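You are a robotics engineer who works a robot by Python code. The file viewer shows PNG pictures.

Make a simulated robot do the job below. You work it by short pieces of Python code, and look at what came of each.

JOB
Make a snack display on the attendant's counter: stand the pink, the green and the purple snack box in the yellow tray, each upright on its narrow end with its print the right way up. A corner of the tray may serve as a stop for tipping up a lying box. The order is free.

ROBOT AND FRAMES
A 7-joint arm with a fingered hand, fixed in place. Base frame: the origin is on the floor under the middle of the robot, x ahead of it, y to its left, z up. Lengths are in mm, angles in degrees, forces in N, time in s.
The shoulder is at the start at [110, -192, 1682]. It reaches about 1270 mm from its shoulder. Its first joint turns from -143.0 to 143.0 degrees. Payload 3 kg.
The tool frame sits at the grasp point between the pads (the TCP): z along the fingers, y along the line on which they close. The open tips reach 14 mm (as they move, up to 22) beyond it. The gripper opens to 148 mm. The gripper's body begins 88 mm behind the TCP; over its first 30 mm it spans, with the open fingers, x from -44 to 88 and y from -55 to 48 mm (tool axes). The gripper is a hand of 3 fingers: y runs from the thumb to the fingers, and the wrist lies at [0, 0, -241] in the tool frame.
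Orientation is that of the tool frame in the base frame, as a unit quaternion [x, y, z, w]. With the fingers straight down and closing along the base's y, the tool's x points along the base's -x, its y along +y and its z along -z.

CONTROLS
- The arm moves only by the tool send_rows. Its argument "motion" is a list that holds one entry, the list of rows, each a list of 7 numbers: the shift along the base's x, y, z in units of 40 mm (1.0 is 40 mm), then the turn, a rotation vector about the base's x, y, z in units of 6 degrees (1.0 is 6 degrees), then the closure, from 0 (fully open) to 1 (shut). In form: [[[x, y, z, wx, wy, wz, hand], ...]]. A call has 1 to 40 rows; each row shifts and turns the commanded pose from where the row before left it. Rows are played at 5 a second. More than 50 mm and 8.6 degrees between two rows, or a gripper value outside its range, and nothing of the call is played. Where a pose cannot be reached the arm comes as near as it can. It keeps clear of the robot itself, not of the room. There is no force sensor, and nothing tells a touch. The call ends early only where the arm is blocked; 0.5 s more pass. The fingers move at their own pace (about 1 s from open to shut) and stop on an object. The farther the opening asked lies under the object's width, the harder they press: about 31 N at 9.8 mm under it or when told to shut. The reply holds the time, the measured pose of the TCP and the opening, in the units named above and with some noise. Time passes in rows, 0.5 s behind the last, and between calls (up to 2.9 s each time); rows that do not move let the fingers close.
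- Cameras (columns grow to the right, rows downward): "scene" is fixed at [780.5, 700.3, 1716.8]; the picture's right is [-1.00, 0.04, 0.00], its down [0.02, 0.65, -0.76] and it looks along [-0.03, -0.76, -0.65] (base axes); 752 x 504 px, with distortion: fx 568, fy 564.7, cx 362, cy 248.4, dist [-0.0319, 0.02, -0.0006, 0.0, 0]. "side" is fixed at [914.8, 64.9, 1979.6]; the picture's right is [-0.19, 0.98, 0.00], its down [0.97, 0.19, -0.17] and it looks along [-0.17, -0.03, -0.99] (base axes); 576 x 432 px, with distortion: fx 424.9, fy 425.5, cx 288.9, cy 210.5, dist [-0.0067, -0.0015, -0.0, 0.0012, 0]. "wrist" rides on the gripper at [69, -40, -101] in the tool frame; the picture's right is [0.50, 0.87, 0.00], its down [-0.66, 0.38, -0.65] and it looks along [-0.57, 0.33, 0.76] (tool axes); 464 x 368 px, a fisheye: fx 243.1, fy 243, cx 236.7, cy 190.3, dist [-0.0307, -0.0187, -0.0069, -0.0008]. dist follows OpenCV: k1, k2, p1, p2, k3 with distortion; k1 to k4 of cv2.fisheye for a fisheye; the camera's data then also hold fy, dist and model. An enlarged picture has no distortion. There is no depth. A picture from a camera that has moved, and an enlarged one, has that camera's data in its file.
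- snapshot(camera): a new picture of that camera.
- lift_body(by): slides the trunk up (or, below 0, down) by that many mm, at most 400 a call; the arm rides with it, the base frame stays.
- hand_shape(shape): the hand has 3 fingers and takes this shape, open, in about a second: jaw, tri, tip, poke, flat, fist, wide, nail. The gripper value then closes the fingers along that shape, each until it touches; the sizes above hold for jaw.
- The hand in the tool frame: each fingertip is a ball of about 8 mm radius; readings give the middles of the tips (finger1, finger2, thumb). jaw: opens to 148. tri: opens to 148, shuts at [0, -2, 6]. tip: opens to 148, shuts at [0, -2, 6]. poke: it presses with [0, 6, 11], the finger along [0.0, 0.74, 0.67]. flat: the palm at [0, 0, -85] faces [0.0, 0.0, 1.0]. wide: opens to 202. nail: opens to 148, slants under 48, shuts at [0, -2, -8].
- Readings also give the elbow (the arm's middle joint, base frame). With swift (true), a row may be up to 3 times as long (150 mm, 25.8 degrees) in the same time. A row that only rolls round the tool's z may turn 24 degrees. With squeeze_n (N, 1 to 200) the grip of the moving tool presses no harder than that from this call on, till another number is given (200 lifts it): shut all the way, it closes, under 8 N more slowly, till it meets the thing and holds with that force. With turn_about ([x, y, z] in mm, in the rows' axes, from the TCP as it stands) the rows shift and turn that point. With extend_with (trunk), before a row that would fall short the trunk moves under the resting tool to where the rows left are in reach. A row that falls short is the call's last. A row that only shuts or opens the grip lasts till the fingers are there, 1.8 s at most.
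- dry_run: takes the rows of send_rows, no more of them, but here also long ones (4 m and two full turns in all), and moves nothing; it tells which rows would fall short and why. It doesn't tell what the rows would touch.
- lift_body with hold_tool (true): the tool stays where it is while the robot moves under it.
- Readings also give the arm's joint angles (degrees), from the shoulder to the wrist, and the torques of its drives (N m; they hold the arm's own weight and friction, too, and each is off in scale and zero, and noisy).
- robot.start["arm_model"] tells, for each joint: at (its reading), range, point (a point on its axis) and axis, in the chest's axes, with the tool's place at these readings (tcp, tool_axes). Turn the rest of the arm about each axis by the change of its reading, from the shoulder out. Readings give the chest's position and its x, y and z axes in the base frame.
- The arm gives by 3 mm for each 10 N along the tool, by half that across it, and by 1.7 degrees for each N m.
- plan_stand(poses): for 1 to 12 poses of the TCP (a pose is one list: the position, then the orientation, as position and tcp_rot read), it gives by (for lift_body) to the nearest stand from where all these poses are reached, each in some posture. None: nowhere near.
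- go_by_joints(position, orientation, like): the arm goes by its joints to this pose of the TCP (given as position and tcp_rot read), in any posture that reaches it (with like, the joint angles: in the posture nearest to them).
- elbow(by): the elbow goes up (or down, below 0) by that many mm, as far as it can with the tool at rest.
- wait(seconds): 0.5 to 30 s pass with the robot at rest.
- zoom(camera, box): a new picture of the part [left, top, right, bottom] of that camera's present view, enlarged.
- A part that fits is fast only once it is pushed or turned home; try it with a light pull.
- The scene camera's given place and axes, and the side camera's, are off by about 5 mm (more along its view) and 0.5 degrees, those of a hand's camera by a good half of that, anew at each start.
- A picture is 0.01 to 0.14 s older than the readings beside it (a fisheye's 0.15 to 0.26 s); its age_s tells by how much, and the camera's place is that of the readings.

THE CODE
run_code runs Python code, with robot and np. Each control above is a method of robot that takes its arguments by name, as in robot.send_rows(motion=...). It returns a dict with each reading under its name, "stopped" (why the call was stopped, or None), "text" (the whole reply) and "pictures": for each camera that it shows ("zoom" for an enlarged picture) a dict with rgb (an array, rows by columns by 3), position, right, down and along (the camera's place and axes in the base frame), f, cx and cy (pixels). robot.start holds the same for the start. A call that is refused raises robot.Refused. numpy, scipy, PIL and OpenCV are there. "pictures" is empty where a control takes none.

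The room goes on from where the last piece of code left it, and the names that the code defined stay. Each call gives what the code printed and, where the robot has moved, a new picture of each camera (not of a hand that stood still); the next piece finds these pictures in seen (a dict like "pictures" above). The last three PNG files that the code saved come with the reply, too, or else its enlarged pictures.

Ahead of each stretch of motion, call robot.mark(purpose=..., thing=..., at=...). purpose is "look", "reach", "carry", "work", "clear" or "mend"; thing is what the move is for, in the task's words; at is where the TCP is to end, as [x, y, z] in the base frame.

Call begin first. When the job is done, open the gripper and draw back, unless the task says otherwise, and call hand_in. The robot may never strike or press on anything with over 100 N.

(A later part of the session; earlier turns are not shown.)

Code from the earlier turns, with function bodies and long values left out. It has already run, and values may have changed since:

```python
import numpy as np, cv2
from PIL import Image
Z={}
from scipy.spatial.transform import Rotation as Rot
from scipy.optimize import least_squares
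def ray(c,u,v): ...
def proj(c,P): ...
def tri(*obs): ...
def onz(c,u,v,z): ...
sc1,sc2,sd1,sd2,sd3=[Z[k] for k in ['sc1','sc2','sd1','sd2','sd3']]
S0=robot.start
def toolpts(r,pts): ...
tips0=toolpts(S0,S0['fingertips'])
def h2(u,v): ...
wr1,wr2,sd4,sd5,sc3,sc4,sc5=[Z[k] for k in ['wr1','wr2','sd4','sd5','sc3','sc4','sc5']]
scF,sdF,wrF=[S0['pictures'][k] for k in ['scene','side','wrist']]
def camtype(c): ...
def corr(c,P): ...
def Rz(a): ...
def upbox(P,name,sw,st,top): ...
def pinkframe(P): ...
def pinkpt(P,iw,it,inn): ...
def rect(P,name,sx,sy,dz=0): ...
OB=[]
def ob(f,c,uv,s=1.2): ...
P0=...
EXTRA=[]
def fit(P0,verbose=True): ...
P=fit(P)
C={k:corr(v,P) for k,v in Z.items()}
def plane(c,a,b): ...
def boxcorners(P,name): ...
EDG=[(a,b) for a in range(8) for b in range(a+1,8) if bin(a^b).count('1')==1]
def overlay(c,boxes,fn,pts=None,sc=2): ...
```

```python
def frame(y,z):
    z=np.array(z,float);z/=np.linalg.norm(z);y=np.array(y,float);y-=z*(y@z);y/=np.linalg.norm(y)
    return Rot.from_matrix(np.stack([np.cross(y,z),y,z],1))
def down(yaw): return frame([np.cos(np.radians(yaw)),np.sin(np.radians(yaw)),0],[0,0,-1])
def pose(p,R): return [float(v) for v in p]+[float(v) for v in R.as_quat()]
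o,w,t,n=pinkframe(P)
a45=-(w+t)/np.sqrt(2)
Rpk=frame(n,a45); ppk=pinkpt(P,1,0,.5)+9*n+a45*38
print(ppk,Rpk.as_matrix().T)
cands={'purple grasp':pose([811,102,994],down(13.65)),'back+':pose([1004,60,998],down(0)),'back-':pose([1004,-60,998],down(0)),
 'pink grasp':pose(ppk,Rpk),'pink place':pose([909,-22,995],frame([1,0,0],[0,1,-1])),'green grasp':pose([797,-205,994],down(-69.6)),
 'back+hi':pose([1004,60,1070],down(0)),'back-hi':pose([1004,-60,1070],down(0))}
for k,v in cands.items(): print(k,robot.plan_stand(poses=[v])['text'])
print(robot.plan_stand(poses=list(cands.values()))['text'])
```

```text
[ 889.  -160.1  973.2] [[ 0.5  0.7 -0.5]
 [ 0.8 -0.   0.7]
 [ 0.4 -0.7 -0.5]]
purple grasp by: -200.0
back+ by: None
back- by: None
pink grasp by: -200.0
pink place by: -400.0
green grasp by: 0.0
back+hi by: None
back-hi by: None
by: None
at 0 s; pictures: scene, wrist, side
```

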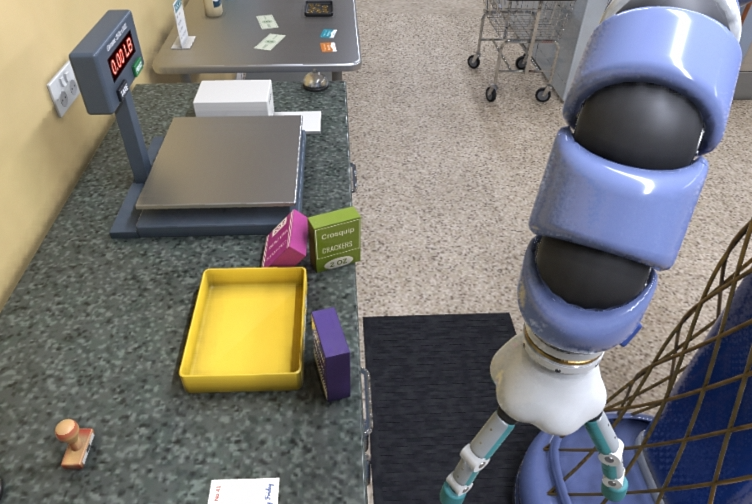

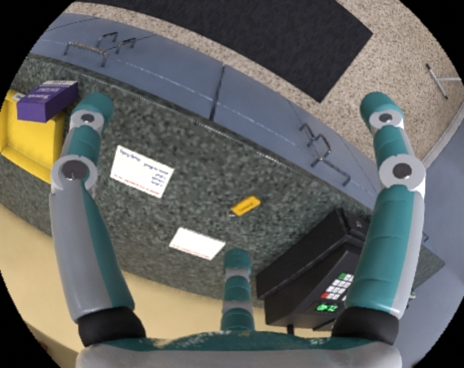

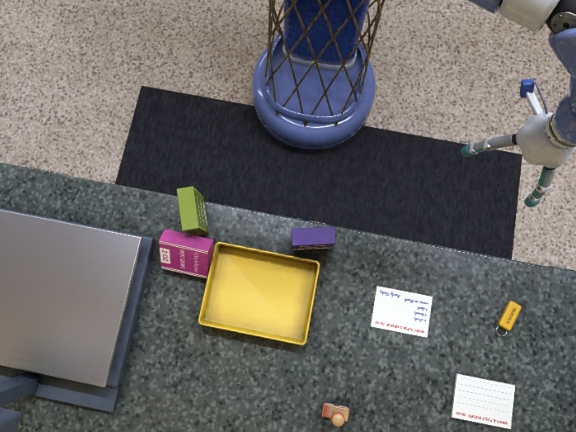

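```python
AM=S0['arm_model']
q0=np.array(AM['at']);AX=np.array(AM['axis']);PT=np.array(AM['point']);RG=np.array(AM['range'])
CA=np.array(S0['chest axes']).T;CP=np.array(S0['chest position'])
def fk(q,dz=0,full=False):
    R=np.eye(3);t_=np.zeros(3);pts=[]
    for i in range(7):
        pts.append(CP+[0,0,dz]+CA@(R@PT[i]+t_))
        Ri=Rot.from_rotvec(AX[i]*np.radians(q[i]-q0[i])).as_matrix()
        t_=t_+R@(PT[i]-Ri@PT[i]);R=R@Ri
    p=CP+[0,0,dz]+CA@(R@np.array(AM['tcp'])+t_);Rt=CA@R@np.array(AM['tool_axes']).T
    return (p,Rot.from_matrix(Rt),np.array(pts)) if full else (p,Rot.from_matrix(Rt))
print(fk(q0,0,True)[0],fk(q0,0,True)[2])
MUL=np.linalg.norm(AX,axis=1)
def ik(p,R,dz,qi,wreg=0.02):
    def r(q):
        pp,RR=fk(q,dz);return np.r_[pp-p,200*(RR*R.inv()).as_rotvec(),wreg*(q-qi)*MUL]
    s=least_squares(r,np.clip(qi,RG[:,0]+.01,RG[:,1]-.01),bounds=(RG[:,0],RG[:,1]))
    return s.x,np.linalg.norm(s.fun[:6])
qs=np.array([0,15,-10,10,0,-20,0.])
for dz in [-150,-200,-250,-300,-350,-400]:
    out=[]
    for yy in [85,0,-85]:
        xm=None
        for x in range(800,1020,10):
            q,e=ik(np.array([x,yy,1000.]),down(90),dz,qs)
            if e<1: xm=x
            else: break
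        out.append(xm)
    print(dz,out)
```

```text
[ 632.4  425.  1216.4] [[ 109.2 -192.6 1682.7]
 [ 214.6 -155.5 1492.8]
 [ 350.6  -78.4 1502.6]
 [ 507.9  196.5 1531.8]
 [ 546.6  264.8 1544.9]
 [ 635.7  424.5 1457.1]
 [ 634.8  424.6 1397.2]]
-150 [910, 930, 820]
-200 [910, 940, 950]
-250 [920, 940, None]
-300 [910, 940, None]
-350 [910, 930, None]
-400 [None, None, None]
at 0 s; pictures: none, as the robot has not moved
```

```python
def unit(v): v=np.array(v,float);return v/np.linalg.norm(v)
def dirv(a): return np.array([np.cos(np.radians(a)),np.sin(np.radians(a)),0])
UP=np.array([0,0,1.])
def topgrip(c,yawy,lean,tilt,depth=30,off=9.1):
    # c: box centre xy ; yawy: yaw of tool y ; lean: +1 wrist toward tool +x side
    y=dirv(yawy);x0=np.cross(y,-UP)
    z=-UP*np.cos(np.radians(tilt))-lean*x0*np.sin(np.radians(tilt))
    R=frame(y,z)
    tipmid=np.array([c[0],c[1],1018-depth])+off*y
    return tipmid-6*z,R
plans={}
plans['A']=[topgrip(P['purple'],13.65,1,20),topgrip([935,82],90,1,20)]
plans['B']=[topgrip(P['purple'],13.65,-1,20),topgrip([935,82],-90,-1,20)]
rest=[(ppk,Rpk),(np.array([935-22,-91,995.]),frame([0,-1,0],[1,0,-1])),topgrip(P['green'],-69.6,-1,20),topgrip([935,0],-90,-1,20)]
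for k,pl in plans.items():
    L=[]
    for p,R in pl+rest: L+=[pose(p,R)]
    L+=[pose(p+[0,0,75],R) for p,R in pl+rest]
    print(k,robot.plan_stand(poses=L)['text'])
    for dz in [-150,-200,-250,-300]:
        q=q0.copy();print(' dz',dz)
        for p,R in pl+rest:
            q,e=ik(p+[15,0,-9],R,dz,q);print('   ',p,q,round(e,1),'elbow',fk(q,dz,True)[2][3])
```

```text
A by: -200.0
 dz -150
    [810.6 103.7 993.6] [ -4.   30.  -18.5  -2.2 -17.6 -30.3  28.6] 0.0 elbow [ 612.2   62.  1357.4]
    [932.9  91.1 993.6] [  5.1  28.5 -18.6   0.9 -13.6 -24.4 -56.4] 0.0 elbow [ 645.7  -20.2 1325.5]
    [ 889.  -160.1  973.2] [ -9.9  15.7 -10.5  16.8 -71.1 -31.2  22.2] 0.0 elbow [ 530.2   24.1 1046.5]
    [913. -91. 995.] [ 14.7  12.7 -24.9  24.7 -39.2 -30.3  72.9] 0.0 elbow [ 510.9  -18.4 1068.9]
    [ 795.1 -206.   993.6] [ 34.9  11.8 -36.   24.6 -57.7 -39.   35.6] 2.5 elbow [ 519.   -76.3 1145.4]
    [932.9  -9.1 993.6] [ 11.8  19.8 -21.1  15.9 -29.1 -35.8  98.5] 0.0 elbow [ 602.4  -49.  1155.9]
 dz -200
    [810.6 103.7 993.6] [ -2.6  32.  -19.5  -2.7 -14.  -31.1  27.9] 0.0 elbow [ 607.7   57.8 1347.4]
    [932.9  91.1 993.6] [  7.3  30.3 -20.1   0.5 -10.4 -25.3 -56. ] 0.0 elbow [ 643.   -26.5 1313.4]
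    [ 889.  -160.1  973.2] [ 29.3  24.1 -36.   -3.  -72.1 -31.1  73. ] 0.0 elbow [ 581.5  -80.  1229.4]
    [913. -91. 995.] [ 30.1  34.3 -36.  -11.  -44.5  -8.  172. ] 7.4 elbow [ 581.4  -85.1 1362.5]
    [ 795.1 -206.   993.6] [ 25.1  37.  -12.8 -17.   36.1  -9.1  39.6] 5.2 elbow [ 648.5 -263.1 1463.6]
    [932.9  -9.1 993.6] [ -3.5  33.5  -7.   -6.5  -4.2 -18.3 109.5] 0.0 elbow [ 665.9  -53.9 1389.7]
 dz -250
    [810.6 103.7 993.6] [ -2.1  33.8 -19.7  -3.  -10.7 -32.   26.5] 0.0 elbow [ 601.2   55.1 1334.8]
    [932.9  91.1 993.6] [  8.5  32.  -20.8   0.4  -7.  -26.5 -56.3] 0.0 elbow [ 639.   -31.1 1298.1]
    [ 889.  -160.1  973.2] [ 27.5  28.8 -36.   -4.8 -58.4 -30.1  75. ] 0.0 elbow [ 584.8  -68.5 1241.4]
    [913. -91. 995.] [ 26.7  37.  -34.9 -12.5 -39.4  -6.3 172. ] 0.9 elbow [ 571.   -60.2 1350.2]
    [ 795.1 -206.   993.6] [  8.7  37.    3.7 -17.   26.1 -10.2  31.7] 39.3 elbow [ 645.6 -289.2 1423.8]
    [932.9  -9.1 993.6] [-13.5  35.    0.9  -6.8  -5.2 -19.3 103.7] 0.0 elbow [ 653.6  -43.7 1377.3]
 dz -300
    [810.6 103.7 993.6] [ -2.5  35.4 -19.2  -3.1  -8.  -33.1  24.7] 0.0 elbow [ 593.6   53.5 1319.4]
    [932.9  91.1 993.6] [  8.9  33.6 -20.7   0.5  -3.6 -27.8 -57. ] 0.0 elbow [ 634.6  -34.3 1280.3]
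    [ 889.  -160.1  973.2] [ 26.5  32.4 -36.   -5.5 -48.6 -29.5  73.1] 0.0 elbow [ 579.   -58.5 1238. ]
    [913. -91. 995.] [ 38.9  37.  -36.   -3.9  -4.7 -16.4 130.1] 40.0 elbow [ 582.8 -151.1 1296.1]
    [ 795.1 -206.   993.6] [ 60.5  37.  -36.    0.3  28.8 -29.3  81.7] 53.5 elbow [ 564.7 -328.8 1296.1]
    [932.9  -9.1 993.6] [ 26.2  33.9 -27.7   1.2  -0.2 -28.1 120.1] 0.0 elbow [ 628.5 -125.7 1274.4]
B by: -200.0
 dz -150
    [811.5  99.7 993.6] [ 11.9  31.  -17.3  -4.3  22.4 -24.5   2.9] 0.0 elbow [ 667.   -97.8 1378.3]
    [932.9  72.9 993.6] [-14.5  30.7  -3.   -3.4  -7.7 -19.9 113.4] 0.0 elbow [ 656.5   12.  1373.4]
    [ 889.  -160.1  973.2] [-12.2  28.2  -8.5 -11.7 -71.5 -21.6  97.5] 0.0 elbow [ 640.1   44.9 1312.5]
    [913. -91. 995.] [-29.8  31.8  15.  -11.7 -32.9  -1.1 121. ] 0.0 elbow [ 641.2  -38.5 1396.2]
    [ 795.1 -206.   993.6] [-17.1  35.2  22.9 -13.7   7.2 -11.1  35.1] 0.0 elbow [ 617.4 -245.3 1456.7]
    [932.9  -9.1 993.6] [-27.   30.8  11.3  -3.5  -2.8 -19.4  95.4] 0.0 elbow [ 649.5  -22.9 1375.2]
 dz -200
    [811.5  99.7 993.6] [ 11.7  33.1 -17.2  -5.2  25.9 -25.    2.4] 0.0 elbow [ 660.9  -95.5 1373.2]
    [932.9  72.9 993.6] [-10.9  32.5  -5.8  -4.3  -6.9 -20.6 114.9] 0.0 elbow [ 653.2    5.  1366.2]
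    [ 889.  -160.1  973.2] [ -3.9  30.2 -15.2 -12.4 -65.5 -22.5  95.5] 0.0 elbow [ 635.1   31.8 1310.4]
    [913. -91. 995.] [ 30.1  34.3 -36.  -11.  -44.5  -8.  172. ] 7.4 elbow [ 581.4  -85.1 1362.5]
    [ 795.1 -206.   993.6] [ 25.1  37.  -12.8 -17.   36.1  -9.1  39.6] 5.2 elbow [ 648.5 -263.1 1463.6]
    [932.9  -9.1 993.6] [ -3.5  33.5  -7.   -6.5  -4.2 -18.3 109.5] 0.0 elbow [ 665.9  -53.9 1389.7]
 dz -250
    [811.5  99.7 993.6] [ 10.   35.1 -15.9  -6.2  28.5 -25.7   1.2] 0.0 elbow [ 652.9  -90.7 1367.1]
    [932.9  72.9 993.6] [ -9.7  34.1  -6.6  -4.6  -5.5 -21.6 114.6] 0.0 elbow [ 646.2    0.9 1354.1]
    [ 889.  -160.1  973.2] [ -1.   32.2 -17.8 -12.8 -60.  -22.7  91.7] 0.0 elbow [ 625.5   28.8 1303. ]
    [913. -91. 995.] [ -3.   36.1   1.4 -16.2  28.8   0.6  60.8] 0.1 elbow [ 663.  -151.7 1403.7]
    [ 795.1 -206.   993.6] [  8.7  37.    3.8 -17.   26.1 -10.2  31.6] 39.3 elbow [ 645.5 -289.3 1423.8]
    [932.9  -9.1 993.6] [-13.6  35.    0.9  -6.8  -5.2 -19.3 103.7] 0.0 elbow [ 653.6  -43.7 1377.3]
 dz -300
    [811.5  99.7 993.6] [  7.3  36.8 -13.7  -6.9  29.6 -26.7   0.2] 0.0 elbow [ 642.8  -85.3 1357.8]
    [932.9  72.9 993.6] [-10.1  35.5  -6.2  -4.7  -4.3 -22.9 113.5] 0.0 elbow [ 637.1   -1.4 1337.8]
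    [ 889.  -160.1  973.2] [ -0.1  34.1 -18.8 -13.1 -55.3 -22.7  87.1] 0.0 elbow [ 614.4   29.1 1293.4]
    [913. -91. 995.] [-44.2  37.   23.1 -14.6 -93.   -3.5 172. ] 5.7 elbow [ 576.7  -19.6 1339.7]
    [ 795.1 -206.   993.6] [ 12.9  37.    3.7 -17.   37.5 -12.   18.4] 80.8 elbow [ 637.5 -326.7 1373.9]
    [932.9  -9.1 993.6] [-11.6  36.5  -0.6  -7.   -4.5 -20.6 104.1] 0.0 elbow [ 643.4  -48.6 1362.4]
at 0 s; pictures: scene, wrist, side
```

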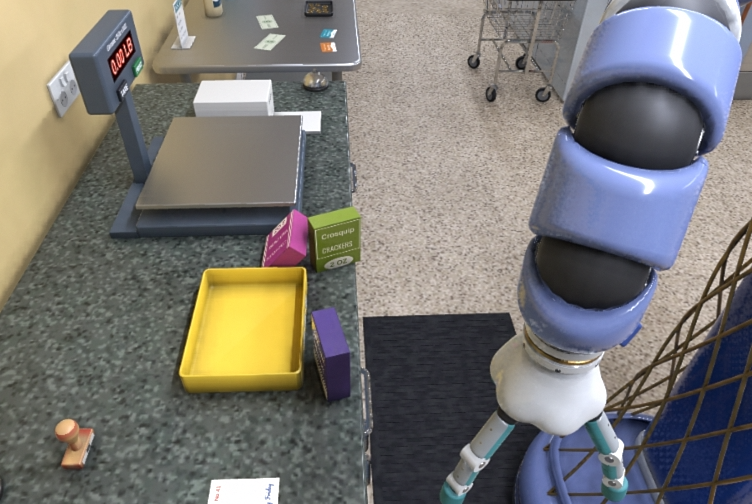

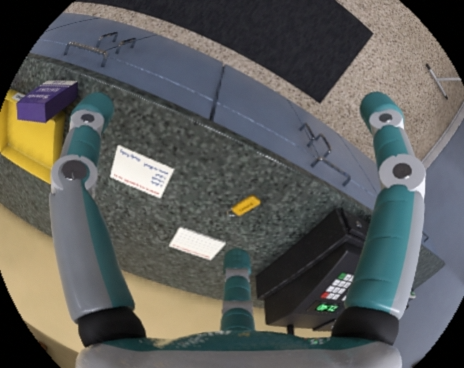

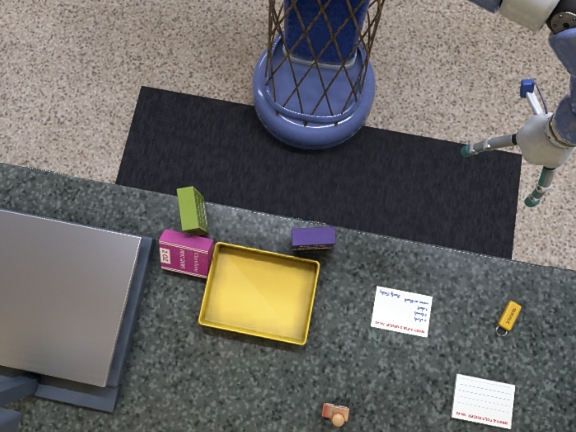

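```python
from scipy.spatial.transform import Slerp
def ik2(p,R,dz,qi):
    mid=RG.mean(1);half=(RG[:,1]-RG[:,0])/2
    def r(q):
        pp,RR=fk(q,dz);return np.r_[pp-p,200*(RR*R.inv()).as_rotvec(),0.03*(q-qi)*MUL,0.6*((q-mid)/half)**4]
    s=least_squares(r,np.clip(qi,RG[:,0]+.01,RG[:,1]-.01),bounds=(RG[:,0],RG[:,1]),max_nfev=30)
    return s.x,np.linalg.norm(s.fun[:6])
def simpath(keys,dz,q,nn=5):
    for (p1,R1),(p2,R2) in zip(keys[:-1],keys[1:]):
        sl=Slerp([0,1],Rot.concatenate([R1,R2]));em=0
        for s in np.linspace(0,1,nn+1)[1:]:
            q,e=ik2(p1+(p2-p1)*s+[15,0,-9],sl(s),dz,q);em=max(em,e)
        print('   ',p2,q,round(em,1),fk(q,dz,True)[2][3])
    return q
pstart=np.array(S0['position']);Rstart=Rot.from_quat(S0['tcp_rot'])
hi=lambda k,d=75:(k[0]+[0,0,d],k[1])
for pl in 'AB':
  for dz in [-70,-130]:
    print(pl,dz)
    g,pp_=plans[pl]
    keys=[(pstart+[0,0,dz],Rstart),hi(g),g,hi(pp_),pp_,hi(pp_),hi(rest[0],90),rest[0],hi(rest[0],110),hi(rest[1]),rest[1],hi(rest[2]),rest[2],hi(rest[3],130),rest[3]]
    simpath(keys,dz,q0.copy(),3)
```

```text
A -70
    [ 810.6  103.7 1068.6] [ -3.6  29.8 -18.8  -1.9 -18.1 -30.4  28.7] 0.0 [ 612.2   60.8 1431.4]
    [810.6 103.7 993.6] [ -8.   26.8 -15.4  -0.5 -23.  -29.6  27.7] 0.0 [ 612.2   70.7 1364.2]
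    [ 932.9   91.1 1068.6] [  4.7  28.4 -18.3   0.9 -13.8 -24.2 -56.5] 0.0 [ 646.1  -19.1 1402.3]
    [932.9  91.1 993.6] [ -1.   25.4 -14.    2.6 -16.3 -23.6 -59.6] 0.0 [ 643.5   -6.6 1333.4]
    [ 932.9   91.1 1068.6] [  4.8  28.4 -18.4   0.9 -13.8 -24.3 -56.5] 0.0 [ 645.9  -19.4 1401.7]
    [ 889.  -160.1 1063.2] [ 24.8  23.7 -32.7  -4.1 -73.  -29.9  78.4] 0.1 [ 593.5  -67.6 1343.6]
    [ 889.  -160.1  973.2] [ 14.9  21.  -25.   -3.6 -79.5 -27.9  82.5] 0.0 [ 601.8  -43.2 1273.3]
    [ 889.  -160.1 1083.2] [ 21.5  26.4 -31.4  -6.1 -65.8 -28.6  82.4] 0.0 [ 602.6  -53.2 1380.7]
    [ 913.  -91. 1070.] [ 32.6  30.6 -36.   -9.5 -53.5  -9.8 172. ] 13.9 [ 593.2 -110.7 1444.5]
    [913. -91. 995.] [ 37.2  24.  -36.   -7.2 -72.3 -12.4 172. ] 15.2 [ 592.1 -145.2 1357.6]
    [ 795.1 -206.  1068.6] [ 52.7  35.7 -36.   -9.3  24.9 -13.4  74.4] 5.5 [ 583.1 -270.4 1509.8]
    [ 795.1 -206.   993.6] [ 43.1  31.3 -29.2 -10.7  10.1  -9.9  77.5] 0.0 [ 627.4 -269.3 1459. ]
    [ 932.9   -9.1 1123.6] [  9.7  33.  -17.   -4.7  -3.7 -20.1 116.2] 0.0 [ 658.   -77.8 1502.3]
    [932.9  -9.1 993.6] [  6.2  27.8 -14.3  -2.5 -12.5 -18.8 117.1] 0.0 [ 669.   -72.6 1387.4]
A -130
    [ 810.6  103.7 1068.6] [ -1.7  32.  -20.1  -2.5 -13.7 -31.4  27.9] 0.0 [ 606.8   55.1 1418.7]
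    [810.6 103.7 993.6] [ -4.5  29.2 -18.1  -1.8 -19.1 -30.1  28.7] 0.0 [ 613.1   63.1 1359.4]
    [ 932.9   91.1 1068.6] [  7.4  30.5 -20.2   0.5 -10.1 -25.4 -56. ] 0.0 [ 642.7  -26.9 1387.3]
    [932.9  91.1 993.6] [  4.3  27.7 -18.    1.3 -14.8 -24.2 -56.8] 0.0 [ 645.6  -18.1 1327.4]
    [ 932.9   91.1 1068.6] [  7.8  30.4 -20.5   0.7 -10.3 -25.6 -55.9] 0.0 [ 642.2  -28.  1385. ]
    [ 889.  -160.1 1063.2] [ 22.4  28.6 -32.8  -6.5 -59.6 -28.6  80.7] 0.0 [ 597.8  -51.4 1355.9]
    [ 889.  -160.1  973.2] [ 15.5  25.  -26.9  -6.7 -70.3 -27.4  87. ] 0.0 [ 614.4  -37.9 1287.5]
    [ 889.  -160.1 1083.2] [ 16.4  30.9 -29.6  -8.7 -55.  -26.6  83.8] 0.0 [ 604.6  -25.3 1390.8]
    [ 913.  -91. 1070.] [ 29.9  34.6 -36.  -11.2 -43.8  -7.9 172. ] 6.7 [ 580.1  -82.8 1436.3]
    [913. -91. 995.] [ 33.4  29.4 -36.   -9.1 -56.5 -10.3 172. ] 14.8 [ 595.  -117.9 1369.2]
    [ 795.1 -206.  1068.6] [ 35.4  36.2 -36.  -17.  -41.6   0.6 152.9] 60.1 [ 582.9 -124.7 1455.8]
    [ 795.1 -206.   993.6] [ 37.8  33.1 -36.  -17.  -59.9   0.4 165.8] 48.4 [ 594.6 -152.2 1417.8]
    [ 932.9   -9.1 1123.6] [ -7.   35.4  -4.2  -7.   -3.4 -19.5 106.7] 46.1 [ 654.1  -51.6 1506.2]
    [932.9  -9.1 993.6] [ -7.5  31.   -3.9  -5.5  -6.1 -17.3 108.3] 0.0 [ 674.5  -47.1 1400.3]
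B -70
    [ 811.5   99.7 1068.6] [ 17.2  29.9 -21.1  -2.3  19.9 -25.7   7.4] 0.0 [ 659.6 -111.2 1434.3]
    [811.5  99.7 993.6] [ 13.5  26.9 -18.2  -1.2  14.8 -25.    5.1] 0.0 [ 664.1 -104.3 1370.3]
    [ 932.9   72.9 1068.6] [ -8.4  30.4  -7.7  -3.1  -8.8 -20.2 117. ] 0.0 [ 658.5    1.9 1446.8]
    [932.9  72.9 993.6] [ -9.7  27.2  -6.6  -0.7 -10.8 -20.4 116.2] 0.0 [ 656.4    2.9 1369.6]
    [ 932.9   72.9 1068.6] [ -8.8  30.4  -7.5  -3.1  -8.7 -20.2 116.8] 0.0 [ 658.4    2.5 1447. ]
    [ 889.  -160.1 1063.2] [ -2.8  28.5 -15.5 -11.3 -67.8 -23.   96.2] 0.0 [ 637.1   24.7 1402.3]
    [ 889.  -160.1  973.2] [ -3.9  24.3 -13.4  -7.8 -73.5 -23.7  93.7] 0.0 [ 630.5   14.4 1307.7]
    [ 889.  -160.1 1083.2] [ -1.5  29.3 -16.7 -11.7 -65.9 -23.   95.5] 0.0 [ 635.    23.8 1420.9]
    [ 913.  -91. 1070.] [ 32.6  30.6 -36.   -9.5 -53.5  -9.8 172. ] 13.9 [ 593.2 -110.7 1444.5]
    [913. -91. 995.] [ 37.2  24.  -36.   -7.2 -72.3 -12.4 172. ] 15.2 [ 592.1 -145.2 1357.6]
    [ 795.1 -206.  1068.6] [ 52.7  35.7 -36.   -9.3  24.9 -13.4  74.4] 5.5 [ 583.1 -270.4 1509.8]
    [ 795.1 -206.   993.6] [ 43.1  31.3 -29.2 -10.7  10.1  -9.9  77.5] 0.0 [ 627.4 -269.3 1459. ]
    [ 932.9   -9.1 1123.6] [  9.7  33.  -17.   -4.7  -3.7 -20.1 116.2] 0.0 [ 658.   -77.8 1502.3]
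    [932.9  -9.1 993.6] [  6.2  27.8 -14.3  -2.5 -12.5 -18.8 117.1] 0.0 [ 669.   -72.6 1387.4]
B -130
    [ 811.5   99.7 1068.6] [ 19.1  32.2 -22.4  -2.7  24.6 -26.8   8.6] 0.0 [ 651.8 -114.6 1420.7]
    [811.5  99.7 993.6] [ 16.8  29.2 -20.7  -2.1  18.6 -25.6   7.2] 0.0 [ 660.7 -110.6 1361.2]
    [ 932.9   72.9 1068.6] [ -3.3  32.4 -11.5  -3.6  -6.6 -21.4 118.6] 0.0 [ 652.4   -8.8 1433.2]
    [932.9  72.9 993.6] [ -4.5  29.6 -10.7  -2.3 -10.2 -20.6 119.2] 0.0 [ 658.3   -5.9 1367.9]
    [ 932.9   72.9 1068.6] [ -3.   32.4 -11.8  -3.6  -6.6 -21.5 118.8] 0.0 [ 652.3   -9.6 1432.6]
    [ 889.  -160.1 1063.2] [  5.5  30.7 -22.2 -11.2 -59.6 -24.1  90.9] 0.0 [ 623.     8.7 1391.5]
    [ 889.  -160.1  973.2] [  4.9  26.6 -20.4  -9.2 -68.7 -24.8  93.5] 0.0 [ 630.5   -1.8 1307.2]
    [ 889.  -160.1 1083.2] [  6.4  31.6 -23.  -11.3 -57.3 -24.1  89.2] 0.0 [ 618.6    8.4 1407.8]
    [ 913.  -91. 1070.] [ 29.9  34.6 -36.  -11.2 -43.8  -7.9 172. ] 6.7 [ 580.1  -82.8 1436.4]
    [913. -91. 995.] [ 33.4  29.4 -36.   -9.1 -56.5 -10.3 172. ] 14.8 [ 595.  -117.9 1369.2]
    [ 795.1 -206.  1068.6] [ 35.4  36.2 -36.  -17.  -41.6   0.6 152.9] 60.1 [ 582.9 -124.7 1455.8]
    [ 795.1 -206.   993.6] [ 37.8  33.1 -36.  -17.  -59.9   0.4 165.8] 48.4 [ 594.6 -152.2 1417.8]
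    [ 932.9   -9.1 1123.6] [ -7.   35.4  -4.2  -7.   -3.4 -19.5 106.7] 46.1 [ 654.1  -51.6 1506.2]
    [932.9  -9.1 993.6] [ -7.5  31.   -3.9  -5.5  -6.1 -17.3 108.3] 0.0 [ 674.5  -47.1 1400.3]
at 0 s; pictures: none, as the robot has not moved
```

```python
def ik_fixed3(p,R,dz,q3,qi):
    idx=[0,1,3,4,5,6]
    def r(x):
        q=np.insert(x,2,q3);pp,RR=fk(q,dz);return np.r_[pp-p,200*(RR*R.inv()).as_rotvec()]
    s=least_squares(r,np.clip(qi,RG[:,0]+.01,RG[:,1]-.01)[idx],bounds=(RG[idx,0],RG[idx,1]),max_nfev=60)
    return np.insert(s.x,2,q3),np.linalg.norm(s.fun)
for dz in [-70,-130]:
  for x in [935,975]:
    print(dz,x)
    for q3 in [-30,-15,0,15,30]:
        best=None
        for j5,j7 in [(0,100),(-60,160),(60,40)]:
            q,e=ik_fixed3(np.array([x-22+15,-91,995-9.]),frame([0,-1,0],[1,0,-1]),dz,q3,np.array([-q3,30,q3,-10,j5,-8,j7]))
            if best is None or e<best[1]-.1: best=(q,e)
        print('   ',best[0],round(best[1],1),fk(best[0],dz,True)[2][3])
```

```text
-70 935
    [ 52.1  10.7 -30.    0.5  95.2   8.7 -47.5] 1.2 [ 526.1 -235.3 1164.9]
    [ 20.8  27.8 -15.  -11.6  52.2   3.7  42.5] 0.0 [ 680.1 -210.1 1388. ]
    [ -3.1  29.2   0.  -12.1  19.8   2.1  72.5] 0.0 [ 690.7 -134.1 1416.2]
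    [-34.5  27.2  15.   -9.4 -50.6  -0.2 146.9] 0.0 [ 627.3    4.6 1374.8]
    [-42.6  25.5  30.   -6.4  56.5  -7.6  31.6] 8.2 [ 585.5  -91.3 1363.3]
-70 975
    [ 28.2  25.  -30.   -7.  -71.  -10.8 172. ] 8.1 [ 620.4 -123.  1355.4]
    [ 23.5  26.2 -15.   -9.4  71.    2.9  19.4] 0.0 [ 674.5 -235.  1351.1]
    [ -0.4  28.4   0.  -10.1  36.7   0.1  53.6] 0.0 [ 692.2 -161.3 1396.7]
    [-22.7  27.9  15.   -7.4  27.3  -4.1  60.3] 7.5 [ 658.  -105.7 1388.4]
    [-47.9  19.2  30.    4.8  34.6 -15.6  80.3] 0.0 [ 549.9  -74.3 1266.4]
-130 935
    [ 45.9  24.7 -30.   -8.7  90.8   6.3  -1.6] 0.0 [ 616.5 -281.  1289.9]
    [ 18.9  30.9 -15.  -13.4  50.2   3.   48.9] 0.0 [ 680.5 -191.7 1396.7]
    [ -2.9  31.6   0.  -13.8  20.6   1.9  71.6] 0.0 [ 688.  -135.6 1415.2]
    [-31.1  30.7  15.  -11.2 -38.1  -0.8 128.1] 0.0 [ 639.5  -25.6 1392.2]
    [-40.7  29.6  30.   -8.2  41.7  -6.5  36.3] 7.8 [ 592.9 -103.4 1370.8]
-130 975
    [ 47.7  15.5 -30.   -0.6 108.    9.4 -45.9] 5.4 [ 567.8 -247.  1157.7]
    [ 21.8  29.5 -15.  -11.6  68.8   2.3  26.6] 0.0 [ 681.1 -220.5 1364.8]
    [ -0.3  30.8   0.  -11.9  37.    0.1  53.3] 0.0 [ 691.7 -161.7 1396.4]
    [-22.   30.6  15.   -9.3  21.2  -3.7  62.8] 4.5 [ 659.5 -112.1 1389.4]
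    [-44.8  26.7  30.   -2.4  30.8 -11.3  59.3] 0.0 [ 583.4  -70.6 1322.1]
at 0 s; pictures: none, as the robot has not moved
```

```python
from scipy.ndimage import gaussian_filter1d
ST=dict(p=pstart.copy(),R=Rstart,g=0.)
def make_path(keys,v=32,wd=6.5,blend=0.8,start=None):
    """keys: (p,R,g[,v[,wd]]); returns list of (p,R,g), one per row, blended and eased"""
    s=start or (ST['p'],ST['R'],ST['g'])
    K=[s]+[k[:3] for k in keys];T=[0]
    for i,k in enumerate(keys):
        vv=k[3] if len(k)>3 else v;ww=k[4] if len(k)>4 else wd
        d=np.linalg.norm(np.array(k[0])-K[i][0]);an=np.degrees((k[1]*K[i][1].inv()).magnitude())
        T.append(T[-1]+max(d/vv,an/ww,abs(k[2]-K[i][2])/.2,.3))
    pad=2.2*blend;N=int(np.ceil(T[-1]+2*pad-1e-6));sub=20
    tt=np.linspace(-pad,T[-1]+pad,N*sub+1);tc=np.clip(tt,0,T[-1])
    X=np.array([np.r_[k[0],k[2]] for k in K],float)
    D=np.stack([np.interp(tc,T,X[:,j]) for j in range(4)],1)
    Q=Slerp(T,Rot.concatenate([k[1] for k in K]))(tc).as_quat()
    for i in range(1,len(Q)):
        if Q[i]@Q[i-1]<0:Q[i]*=-1
    sg=blend/(tt[1]-tt[0])
    D=gaussian_filter1d(D,sg,axis=0,mode='nearest',truncate=2.2);Q=gaussian_filter1d(Q,sg,axis=0,mode='nearest',truncate=2.2)
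    out=[(D[i,:3],Rot.from_quat(Q[i]),float(D[i,3])) for i in range(sub,len(D),sub)]
    out[-1]=(np.array(K[-1][0],float),K[-1][1],float(K[-1][2]))
    return out
def to_rows(path,start=None):
    p,R=(start or (ST['p'],ST['R']))[:2];rows=[]
    for pp,RR,g in path:
        rows.append([float(x) for x in np.r_[(pp-p)/40,np.degrees((RR*R.inv()).as_rotvec())/6,np.clip(g,0,1)]]);p,R=pp,RR
    return rows
def show(r):
    p=np.array(r['position']);R=Rot.from_quat(r['tcp_rot'])
    print('stopped',r['stopped'],'| t',r['time'],'pos',p,'err',p-ST['p'],'rot err',np.degrees((R*ST['R'].inv()).as_rotvec()),'gap',r['finger_gap'])
    print('  tips',r['fingertips'],'q',r['joint angles'],'elbow',r['elbow'],'chest',r['chest position'])
def run(path,**kw):
    rows=to_rows(path);assert len(rows)<=40,len(rows)
    r=robot.send_rows(motion=[rows],**kw)
    ST.update(p=path[-1][0].copy(),R=path[-1][1],g=path[-1][2]);ST['last']=r
    show(r);return r
def dry(keys):
    print(robot.dry_run(motion=[to_rows([k[:3] for k in keys])])['text'])
gP,RP=topgrip(P['purple'],13.65,-1,20)
hoverP=gP+[0,0,85]
robot.mark(purpose='reach',thing='purple snack box',at=[float(x) for x in gP])
r=robot.lift_body(by=-100)
ST['p']=ST['p']+[0,0,-100];show(r);print(r['text'])
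plP,RplP=topgrip([940,82],-90,-1,20)
dry([(hoverP,RP,.3),(gP,RP,.3),(gP+[0,0,80],RP,.3),(plP+[0,0,80],RplP,.3),(plP+[0,0,4],RplP,.3),(plP+[0,0,80],RplP,.3),(ppk+[-30,40,90],Rpk,.3),(ppk,Rpk,.3),(ppk+[0,0,110],Rpk,.3),
 (np.array([918,-91,1075.]),frame([0,-1,0],[1,0,-1]),.3),(np.array([918,-91,995.]),frame([0,-1,0],[1,0,-1]),.3)])
```

```text
stopped None | t 1.7 pos [ 615.4  426.3 1128.7] err [-1.5 -0.9  3.5] rot err [ 0.1 -0.1 -0. ] gap 147.8
  tips [[70.7, 41.1, 6.2], [-71.6, 40.8, 5.7], [-0.9, -82.2, 5.7]] q [-18.4, 31.3, -21.1, 1.7, 3.4, -33.3, -28.8] elbow [507.0, 195.7, 1430.2] chest [-19.7, -0.3, 1496.7]
time: 1.7
position: [615.4, 426.3, 1128.7]
tcp_rot: [0.001, 1.0, 0.002, 0.001]
finger_gap: 147.8
shape: jaw
fingertips: [[70.7, 41.1, 6.2], [-71.6, 40.8, 5.7], [-0.9, -82.2, 5.7]]
joint angles: [-18.4, 31.3, -21.1, 1.7, 3.4, -33.3, -28.8]
joint torques: [-1.07, 23.01, 1.08, 7.19, -0.4, -0.08, 0.16]
elbow: [507.0, 195.7, 1430.2]
trunk travel left (down, up): [-700.0, 190.0]
chest position: [-19.7, -0.3, 1496.7]
chest axes: [[0.9999, 0.0, 0.0136], [0.0, 1.0, -0.0003], [-0.0136, 0.0003, 0.9999]]
every row is in reach
fingertips at the last pose, as now bent (base frame): [[973.0, -133.0, 1041.0], [873.0, -133.0, 940.0], [923.0, -10.0, 991.0]]
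at 2 s; pictures: scene, wrist, side
```

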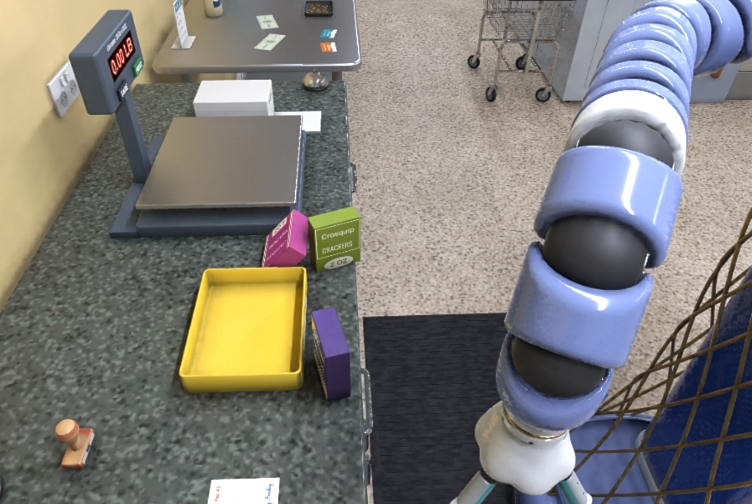

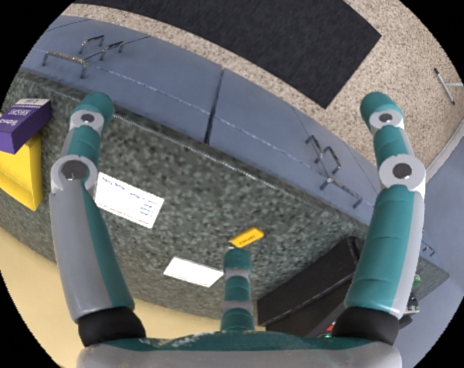

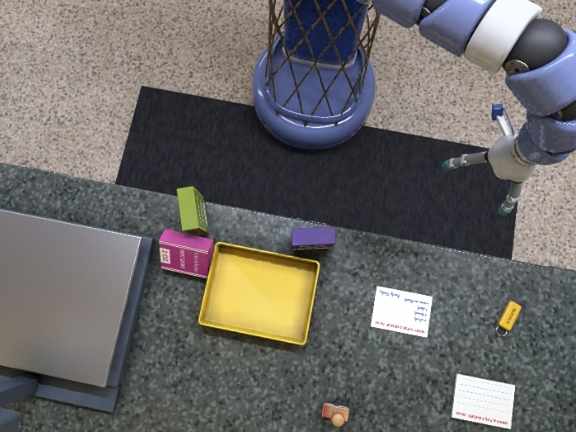

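```python
r=run(make_path([(hoverP,RP,.3)],v=36))
H1=dict(r['pictures']);H1r=r
for k in H1: print(k,H1[k]['age_s'])
```

```text
stopped None | t 6.2 pos [ 812.7   98.9 1078.5] err [ 1.2 -0.8 -0.1] rot err [ 0.2 -0.2 -0. ] gap 100.2
  tips [[51.3, 30.3, 6.0], [-51.8, 30.6, 6.3], [0.3, -59.7, 6.8]] q [26.8, 25.1, -27.3, 5.6, 7.9, -33.2, 14.5] elbow [624.4, -123.3, 1339.9] chest [-20.4, -1.9, 1504.8]
at 6 s; pictures: scene, wrist, side
```

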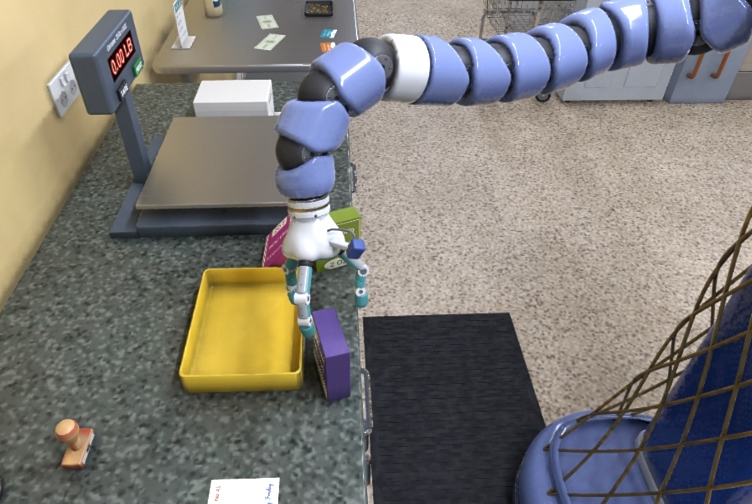

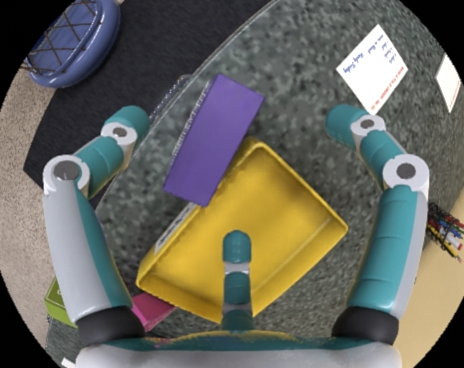

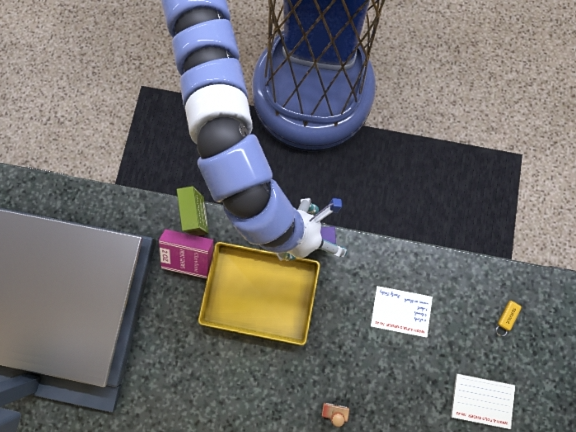

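```python
Z['wr3']=robot.zoom(camera='wrist',box=[130,55,350,275])['pictures']['zoom']
Z['sc6']=robot.zoom(camera='scene',box=[240,215,420,345])['pictures']['zoom']
Z['wr4']=robot.zoom(camera='wrist',box=[320,15,420,120])['pictures']['zoom']
tipsH=toolpts(H1r,H1r['fingertips'])
overlay(corr(Z['wr3'],P),[boxcorners(P,'purple')],'o1.png',pts=np.array([[850,-129,950],[850,130,950],[1050,130,950],[1050,-129,950]]))
overlay(corr(Z['sc6'],P),[boxcorners(P,'purple')],'o2.png',pts=tipsH)
overlay(corr(Z['wr4'],P),[],'o3.png',pts=np.array([rect(P,'card',a,b,.5) for a in (-1,1) for b in (-1,1)]))
```

```text
at 6 s; pictures: o1.png, o2.png, o3.png
```

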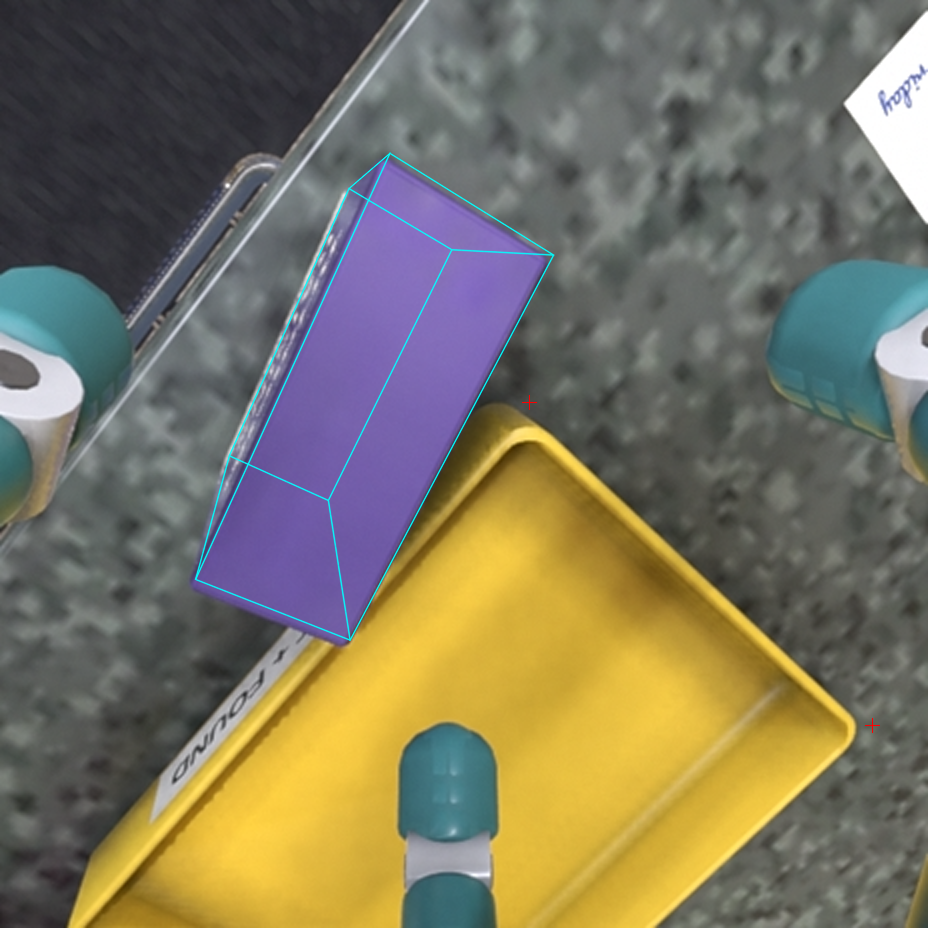

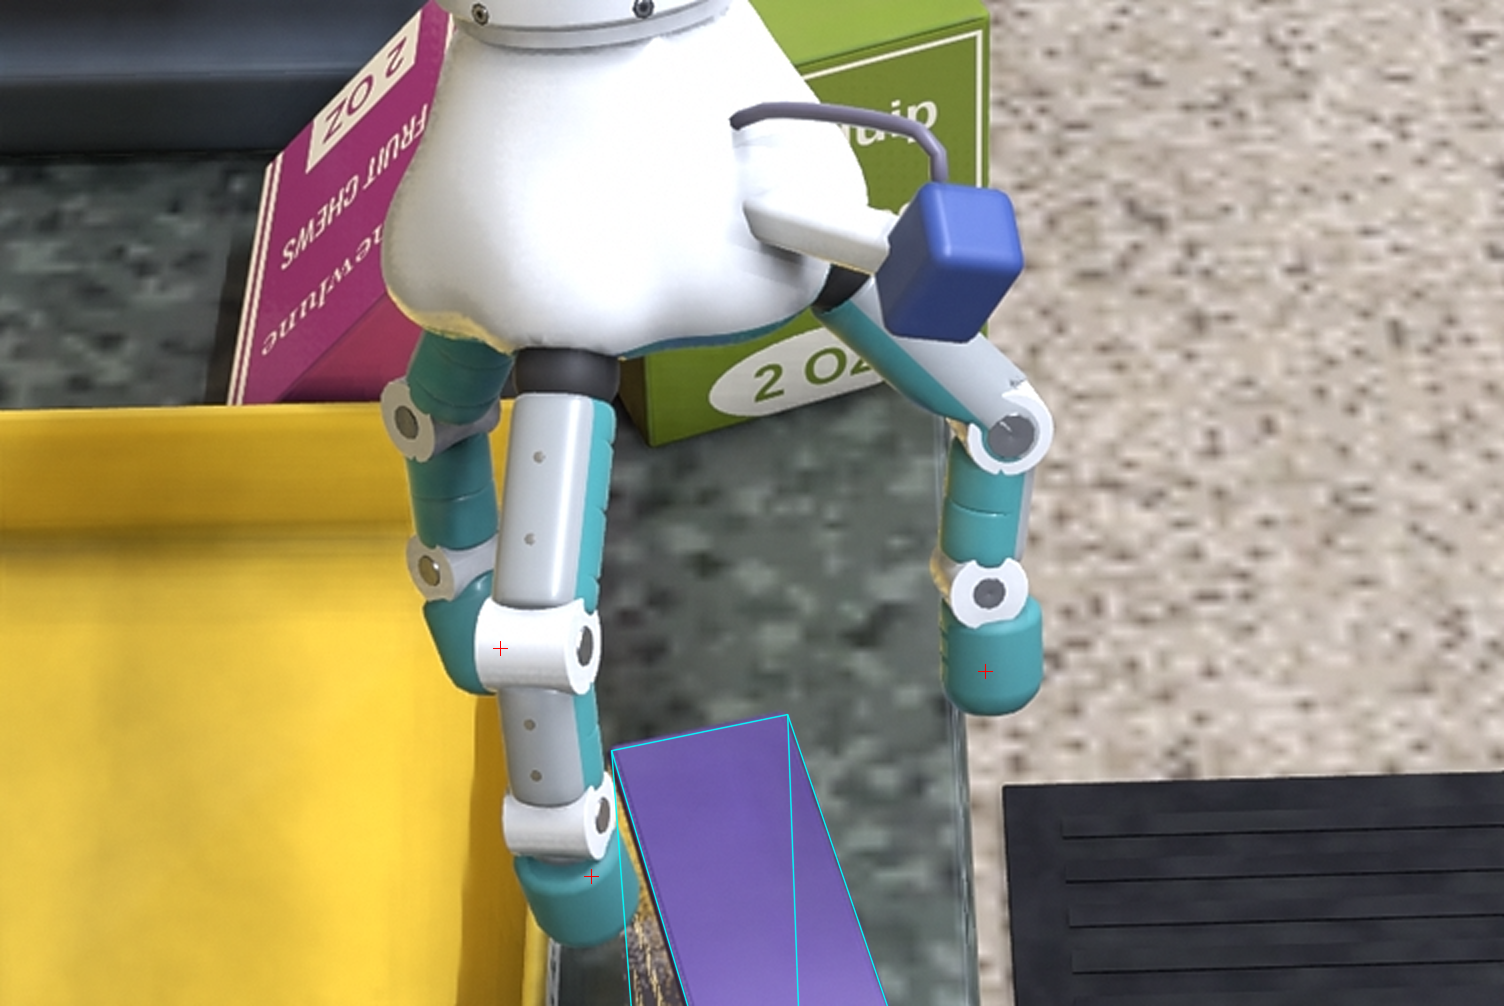

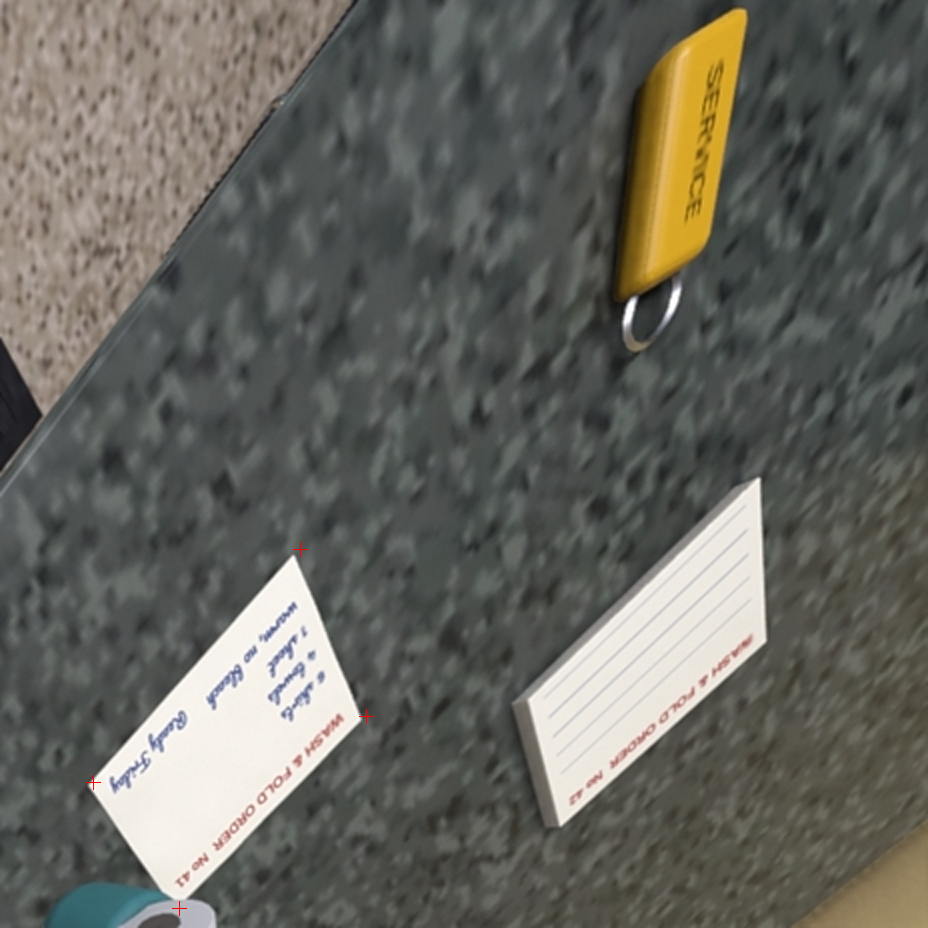

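```python
wr3,wr4,sc6=Z['wr3'],Z['wr4'],Z['sc6']
for (sw,st,tp),uv in [((1,1,1),(388,156)),((1,-1,1),(551,259)),((-1,-1,1),(346,647)),((-1,1,1),(190,586))]:
    ob(lambda P,sw=sw,st=st,tp=tp:upbox(P,'purple',sw,st,tp),wr3,h2(*uv),1.0)
ob(lambda P:rect(P,'card',-1,-1,.5),wr3,h2(844,103),1.0)
for (sx,sy),uv in [((-1,-1),(88,787)),((-1,1),(294,555)),((1,1),(361,719))]:
    ob(lambda P,sx=sx,sy=sy:rect(P,'card',sx,sy,.5),wr4,h2(*uv),1.5)
for (sx,sy),uv in [((-1,-1),(526,701)),((-1,1),(760,478)),((1,1),(766,641)),((1,-1),(560,826))]:
    ob(lambda P,sx=sx,sy=sy:rect(P,'pad',sx,sy,P['pad'][5]),wr4,h2(*uv),1.5)
ob(lambda P:tipsH[2],sc6,h2(992,667),2.5)
P=fit(P)
gP,RP=topgrip(P['purple'],P['purple'][2]-90,-1,20)
print(gP)
```

```text
sc [-1.55, 1.8, 8.4, -0.35, 0.45, -0.2] +- [1.8 1.7 2.1 0.1 0.1 0.1]
sd [1.73, 2.35, -2.86, -0.13, -0.22, -0.04] +- [2.2 2.1 2.3 0.1 0.1 0.1]
wr [-0.54, 0.28, 2.6, 0.24, 0.11, 0.04] +- [0.8 1.  1.1 0.1 0.1 0.1]
h [898.13] +- [1.2]
dim [98.74, 38.83, 118.37] +- [0.4 0.3 0.5]
green [794.12, -198.48, 20.54] +- [1.2 1.3 0.3]
purple [802.39, 98.8, 103.65] +- [0.8 0.7 0.2]
pink [915.11, -135.01, -1.47, 49.58] +- [1.5 1.4 0.3 0.5]
card [931.29, 351.01, 0.2, 100.05, 139.78] +- [1.1 0.9 0.2 0.4 0.5]
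pad [1100.98, 571.49, 0.2, 100.21, 139.46, 7.44] +- [1.7 1.5 0.2 0.6 0.6 0.7]
m1 [108.36, -841.74] +- [4.7 5. ]
m2 [102.85, 1040.39] +- [5.9 5.1]
rms 0.6056068559777626 []
[811.7  98.9 993.6]
at 6 s; pictures: none, as the robot has not moved
```

```python
gP=gP+[-0.8,0.5,-1.5]
robot.mark(purpose='reach',thing='purple snack box',at=[float(x) for x in gP])
pa=make_path([(gP,RP,.3)],v=22)
pa+= [(gP,RP,1.0)]
r=run(pa,squeeze_n=15)
G1=dict(r['pictures']);G1r=r
Z['sc7']=robot.zoom(camera='scene',box=[250,265,430,410])['pictures']['zoom']
Z['sd7']=robot.zoom(camera='side',box=[270,185,366,277])['pictures']['zoom']
overlay(corr(Z['sc7'],P),[boxcorners(P,'purple')],'o2.png',pts=toolpts(r,r['fingertips']))
```

```text
stopped None | t 13.2 pos [811.1  99.2 990.9] err [ 0.2 -0.2 -1.2] rot err [ 0.1 -0.3  0. ] gap 37.8
  tips [[5.8, 1.3, 5.6], [-4.8, 1.1, 6.8], [-0.3, -49.5, 6.3]] q [24.1, 23.9, -25.0, 3.7, 6.0, -29.8, 10.5] elbow [622.0, -119.7, 1293.4] chest [-20.4, -1.9, 1504.8]
at 13 s; pictures: scene, wrist, side, o2.png
```

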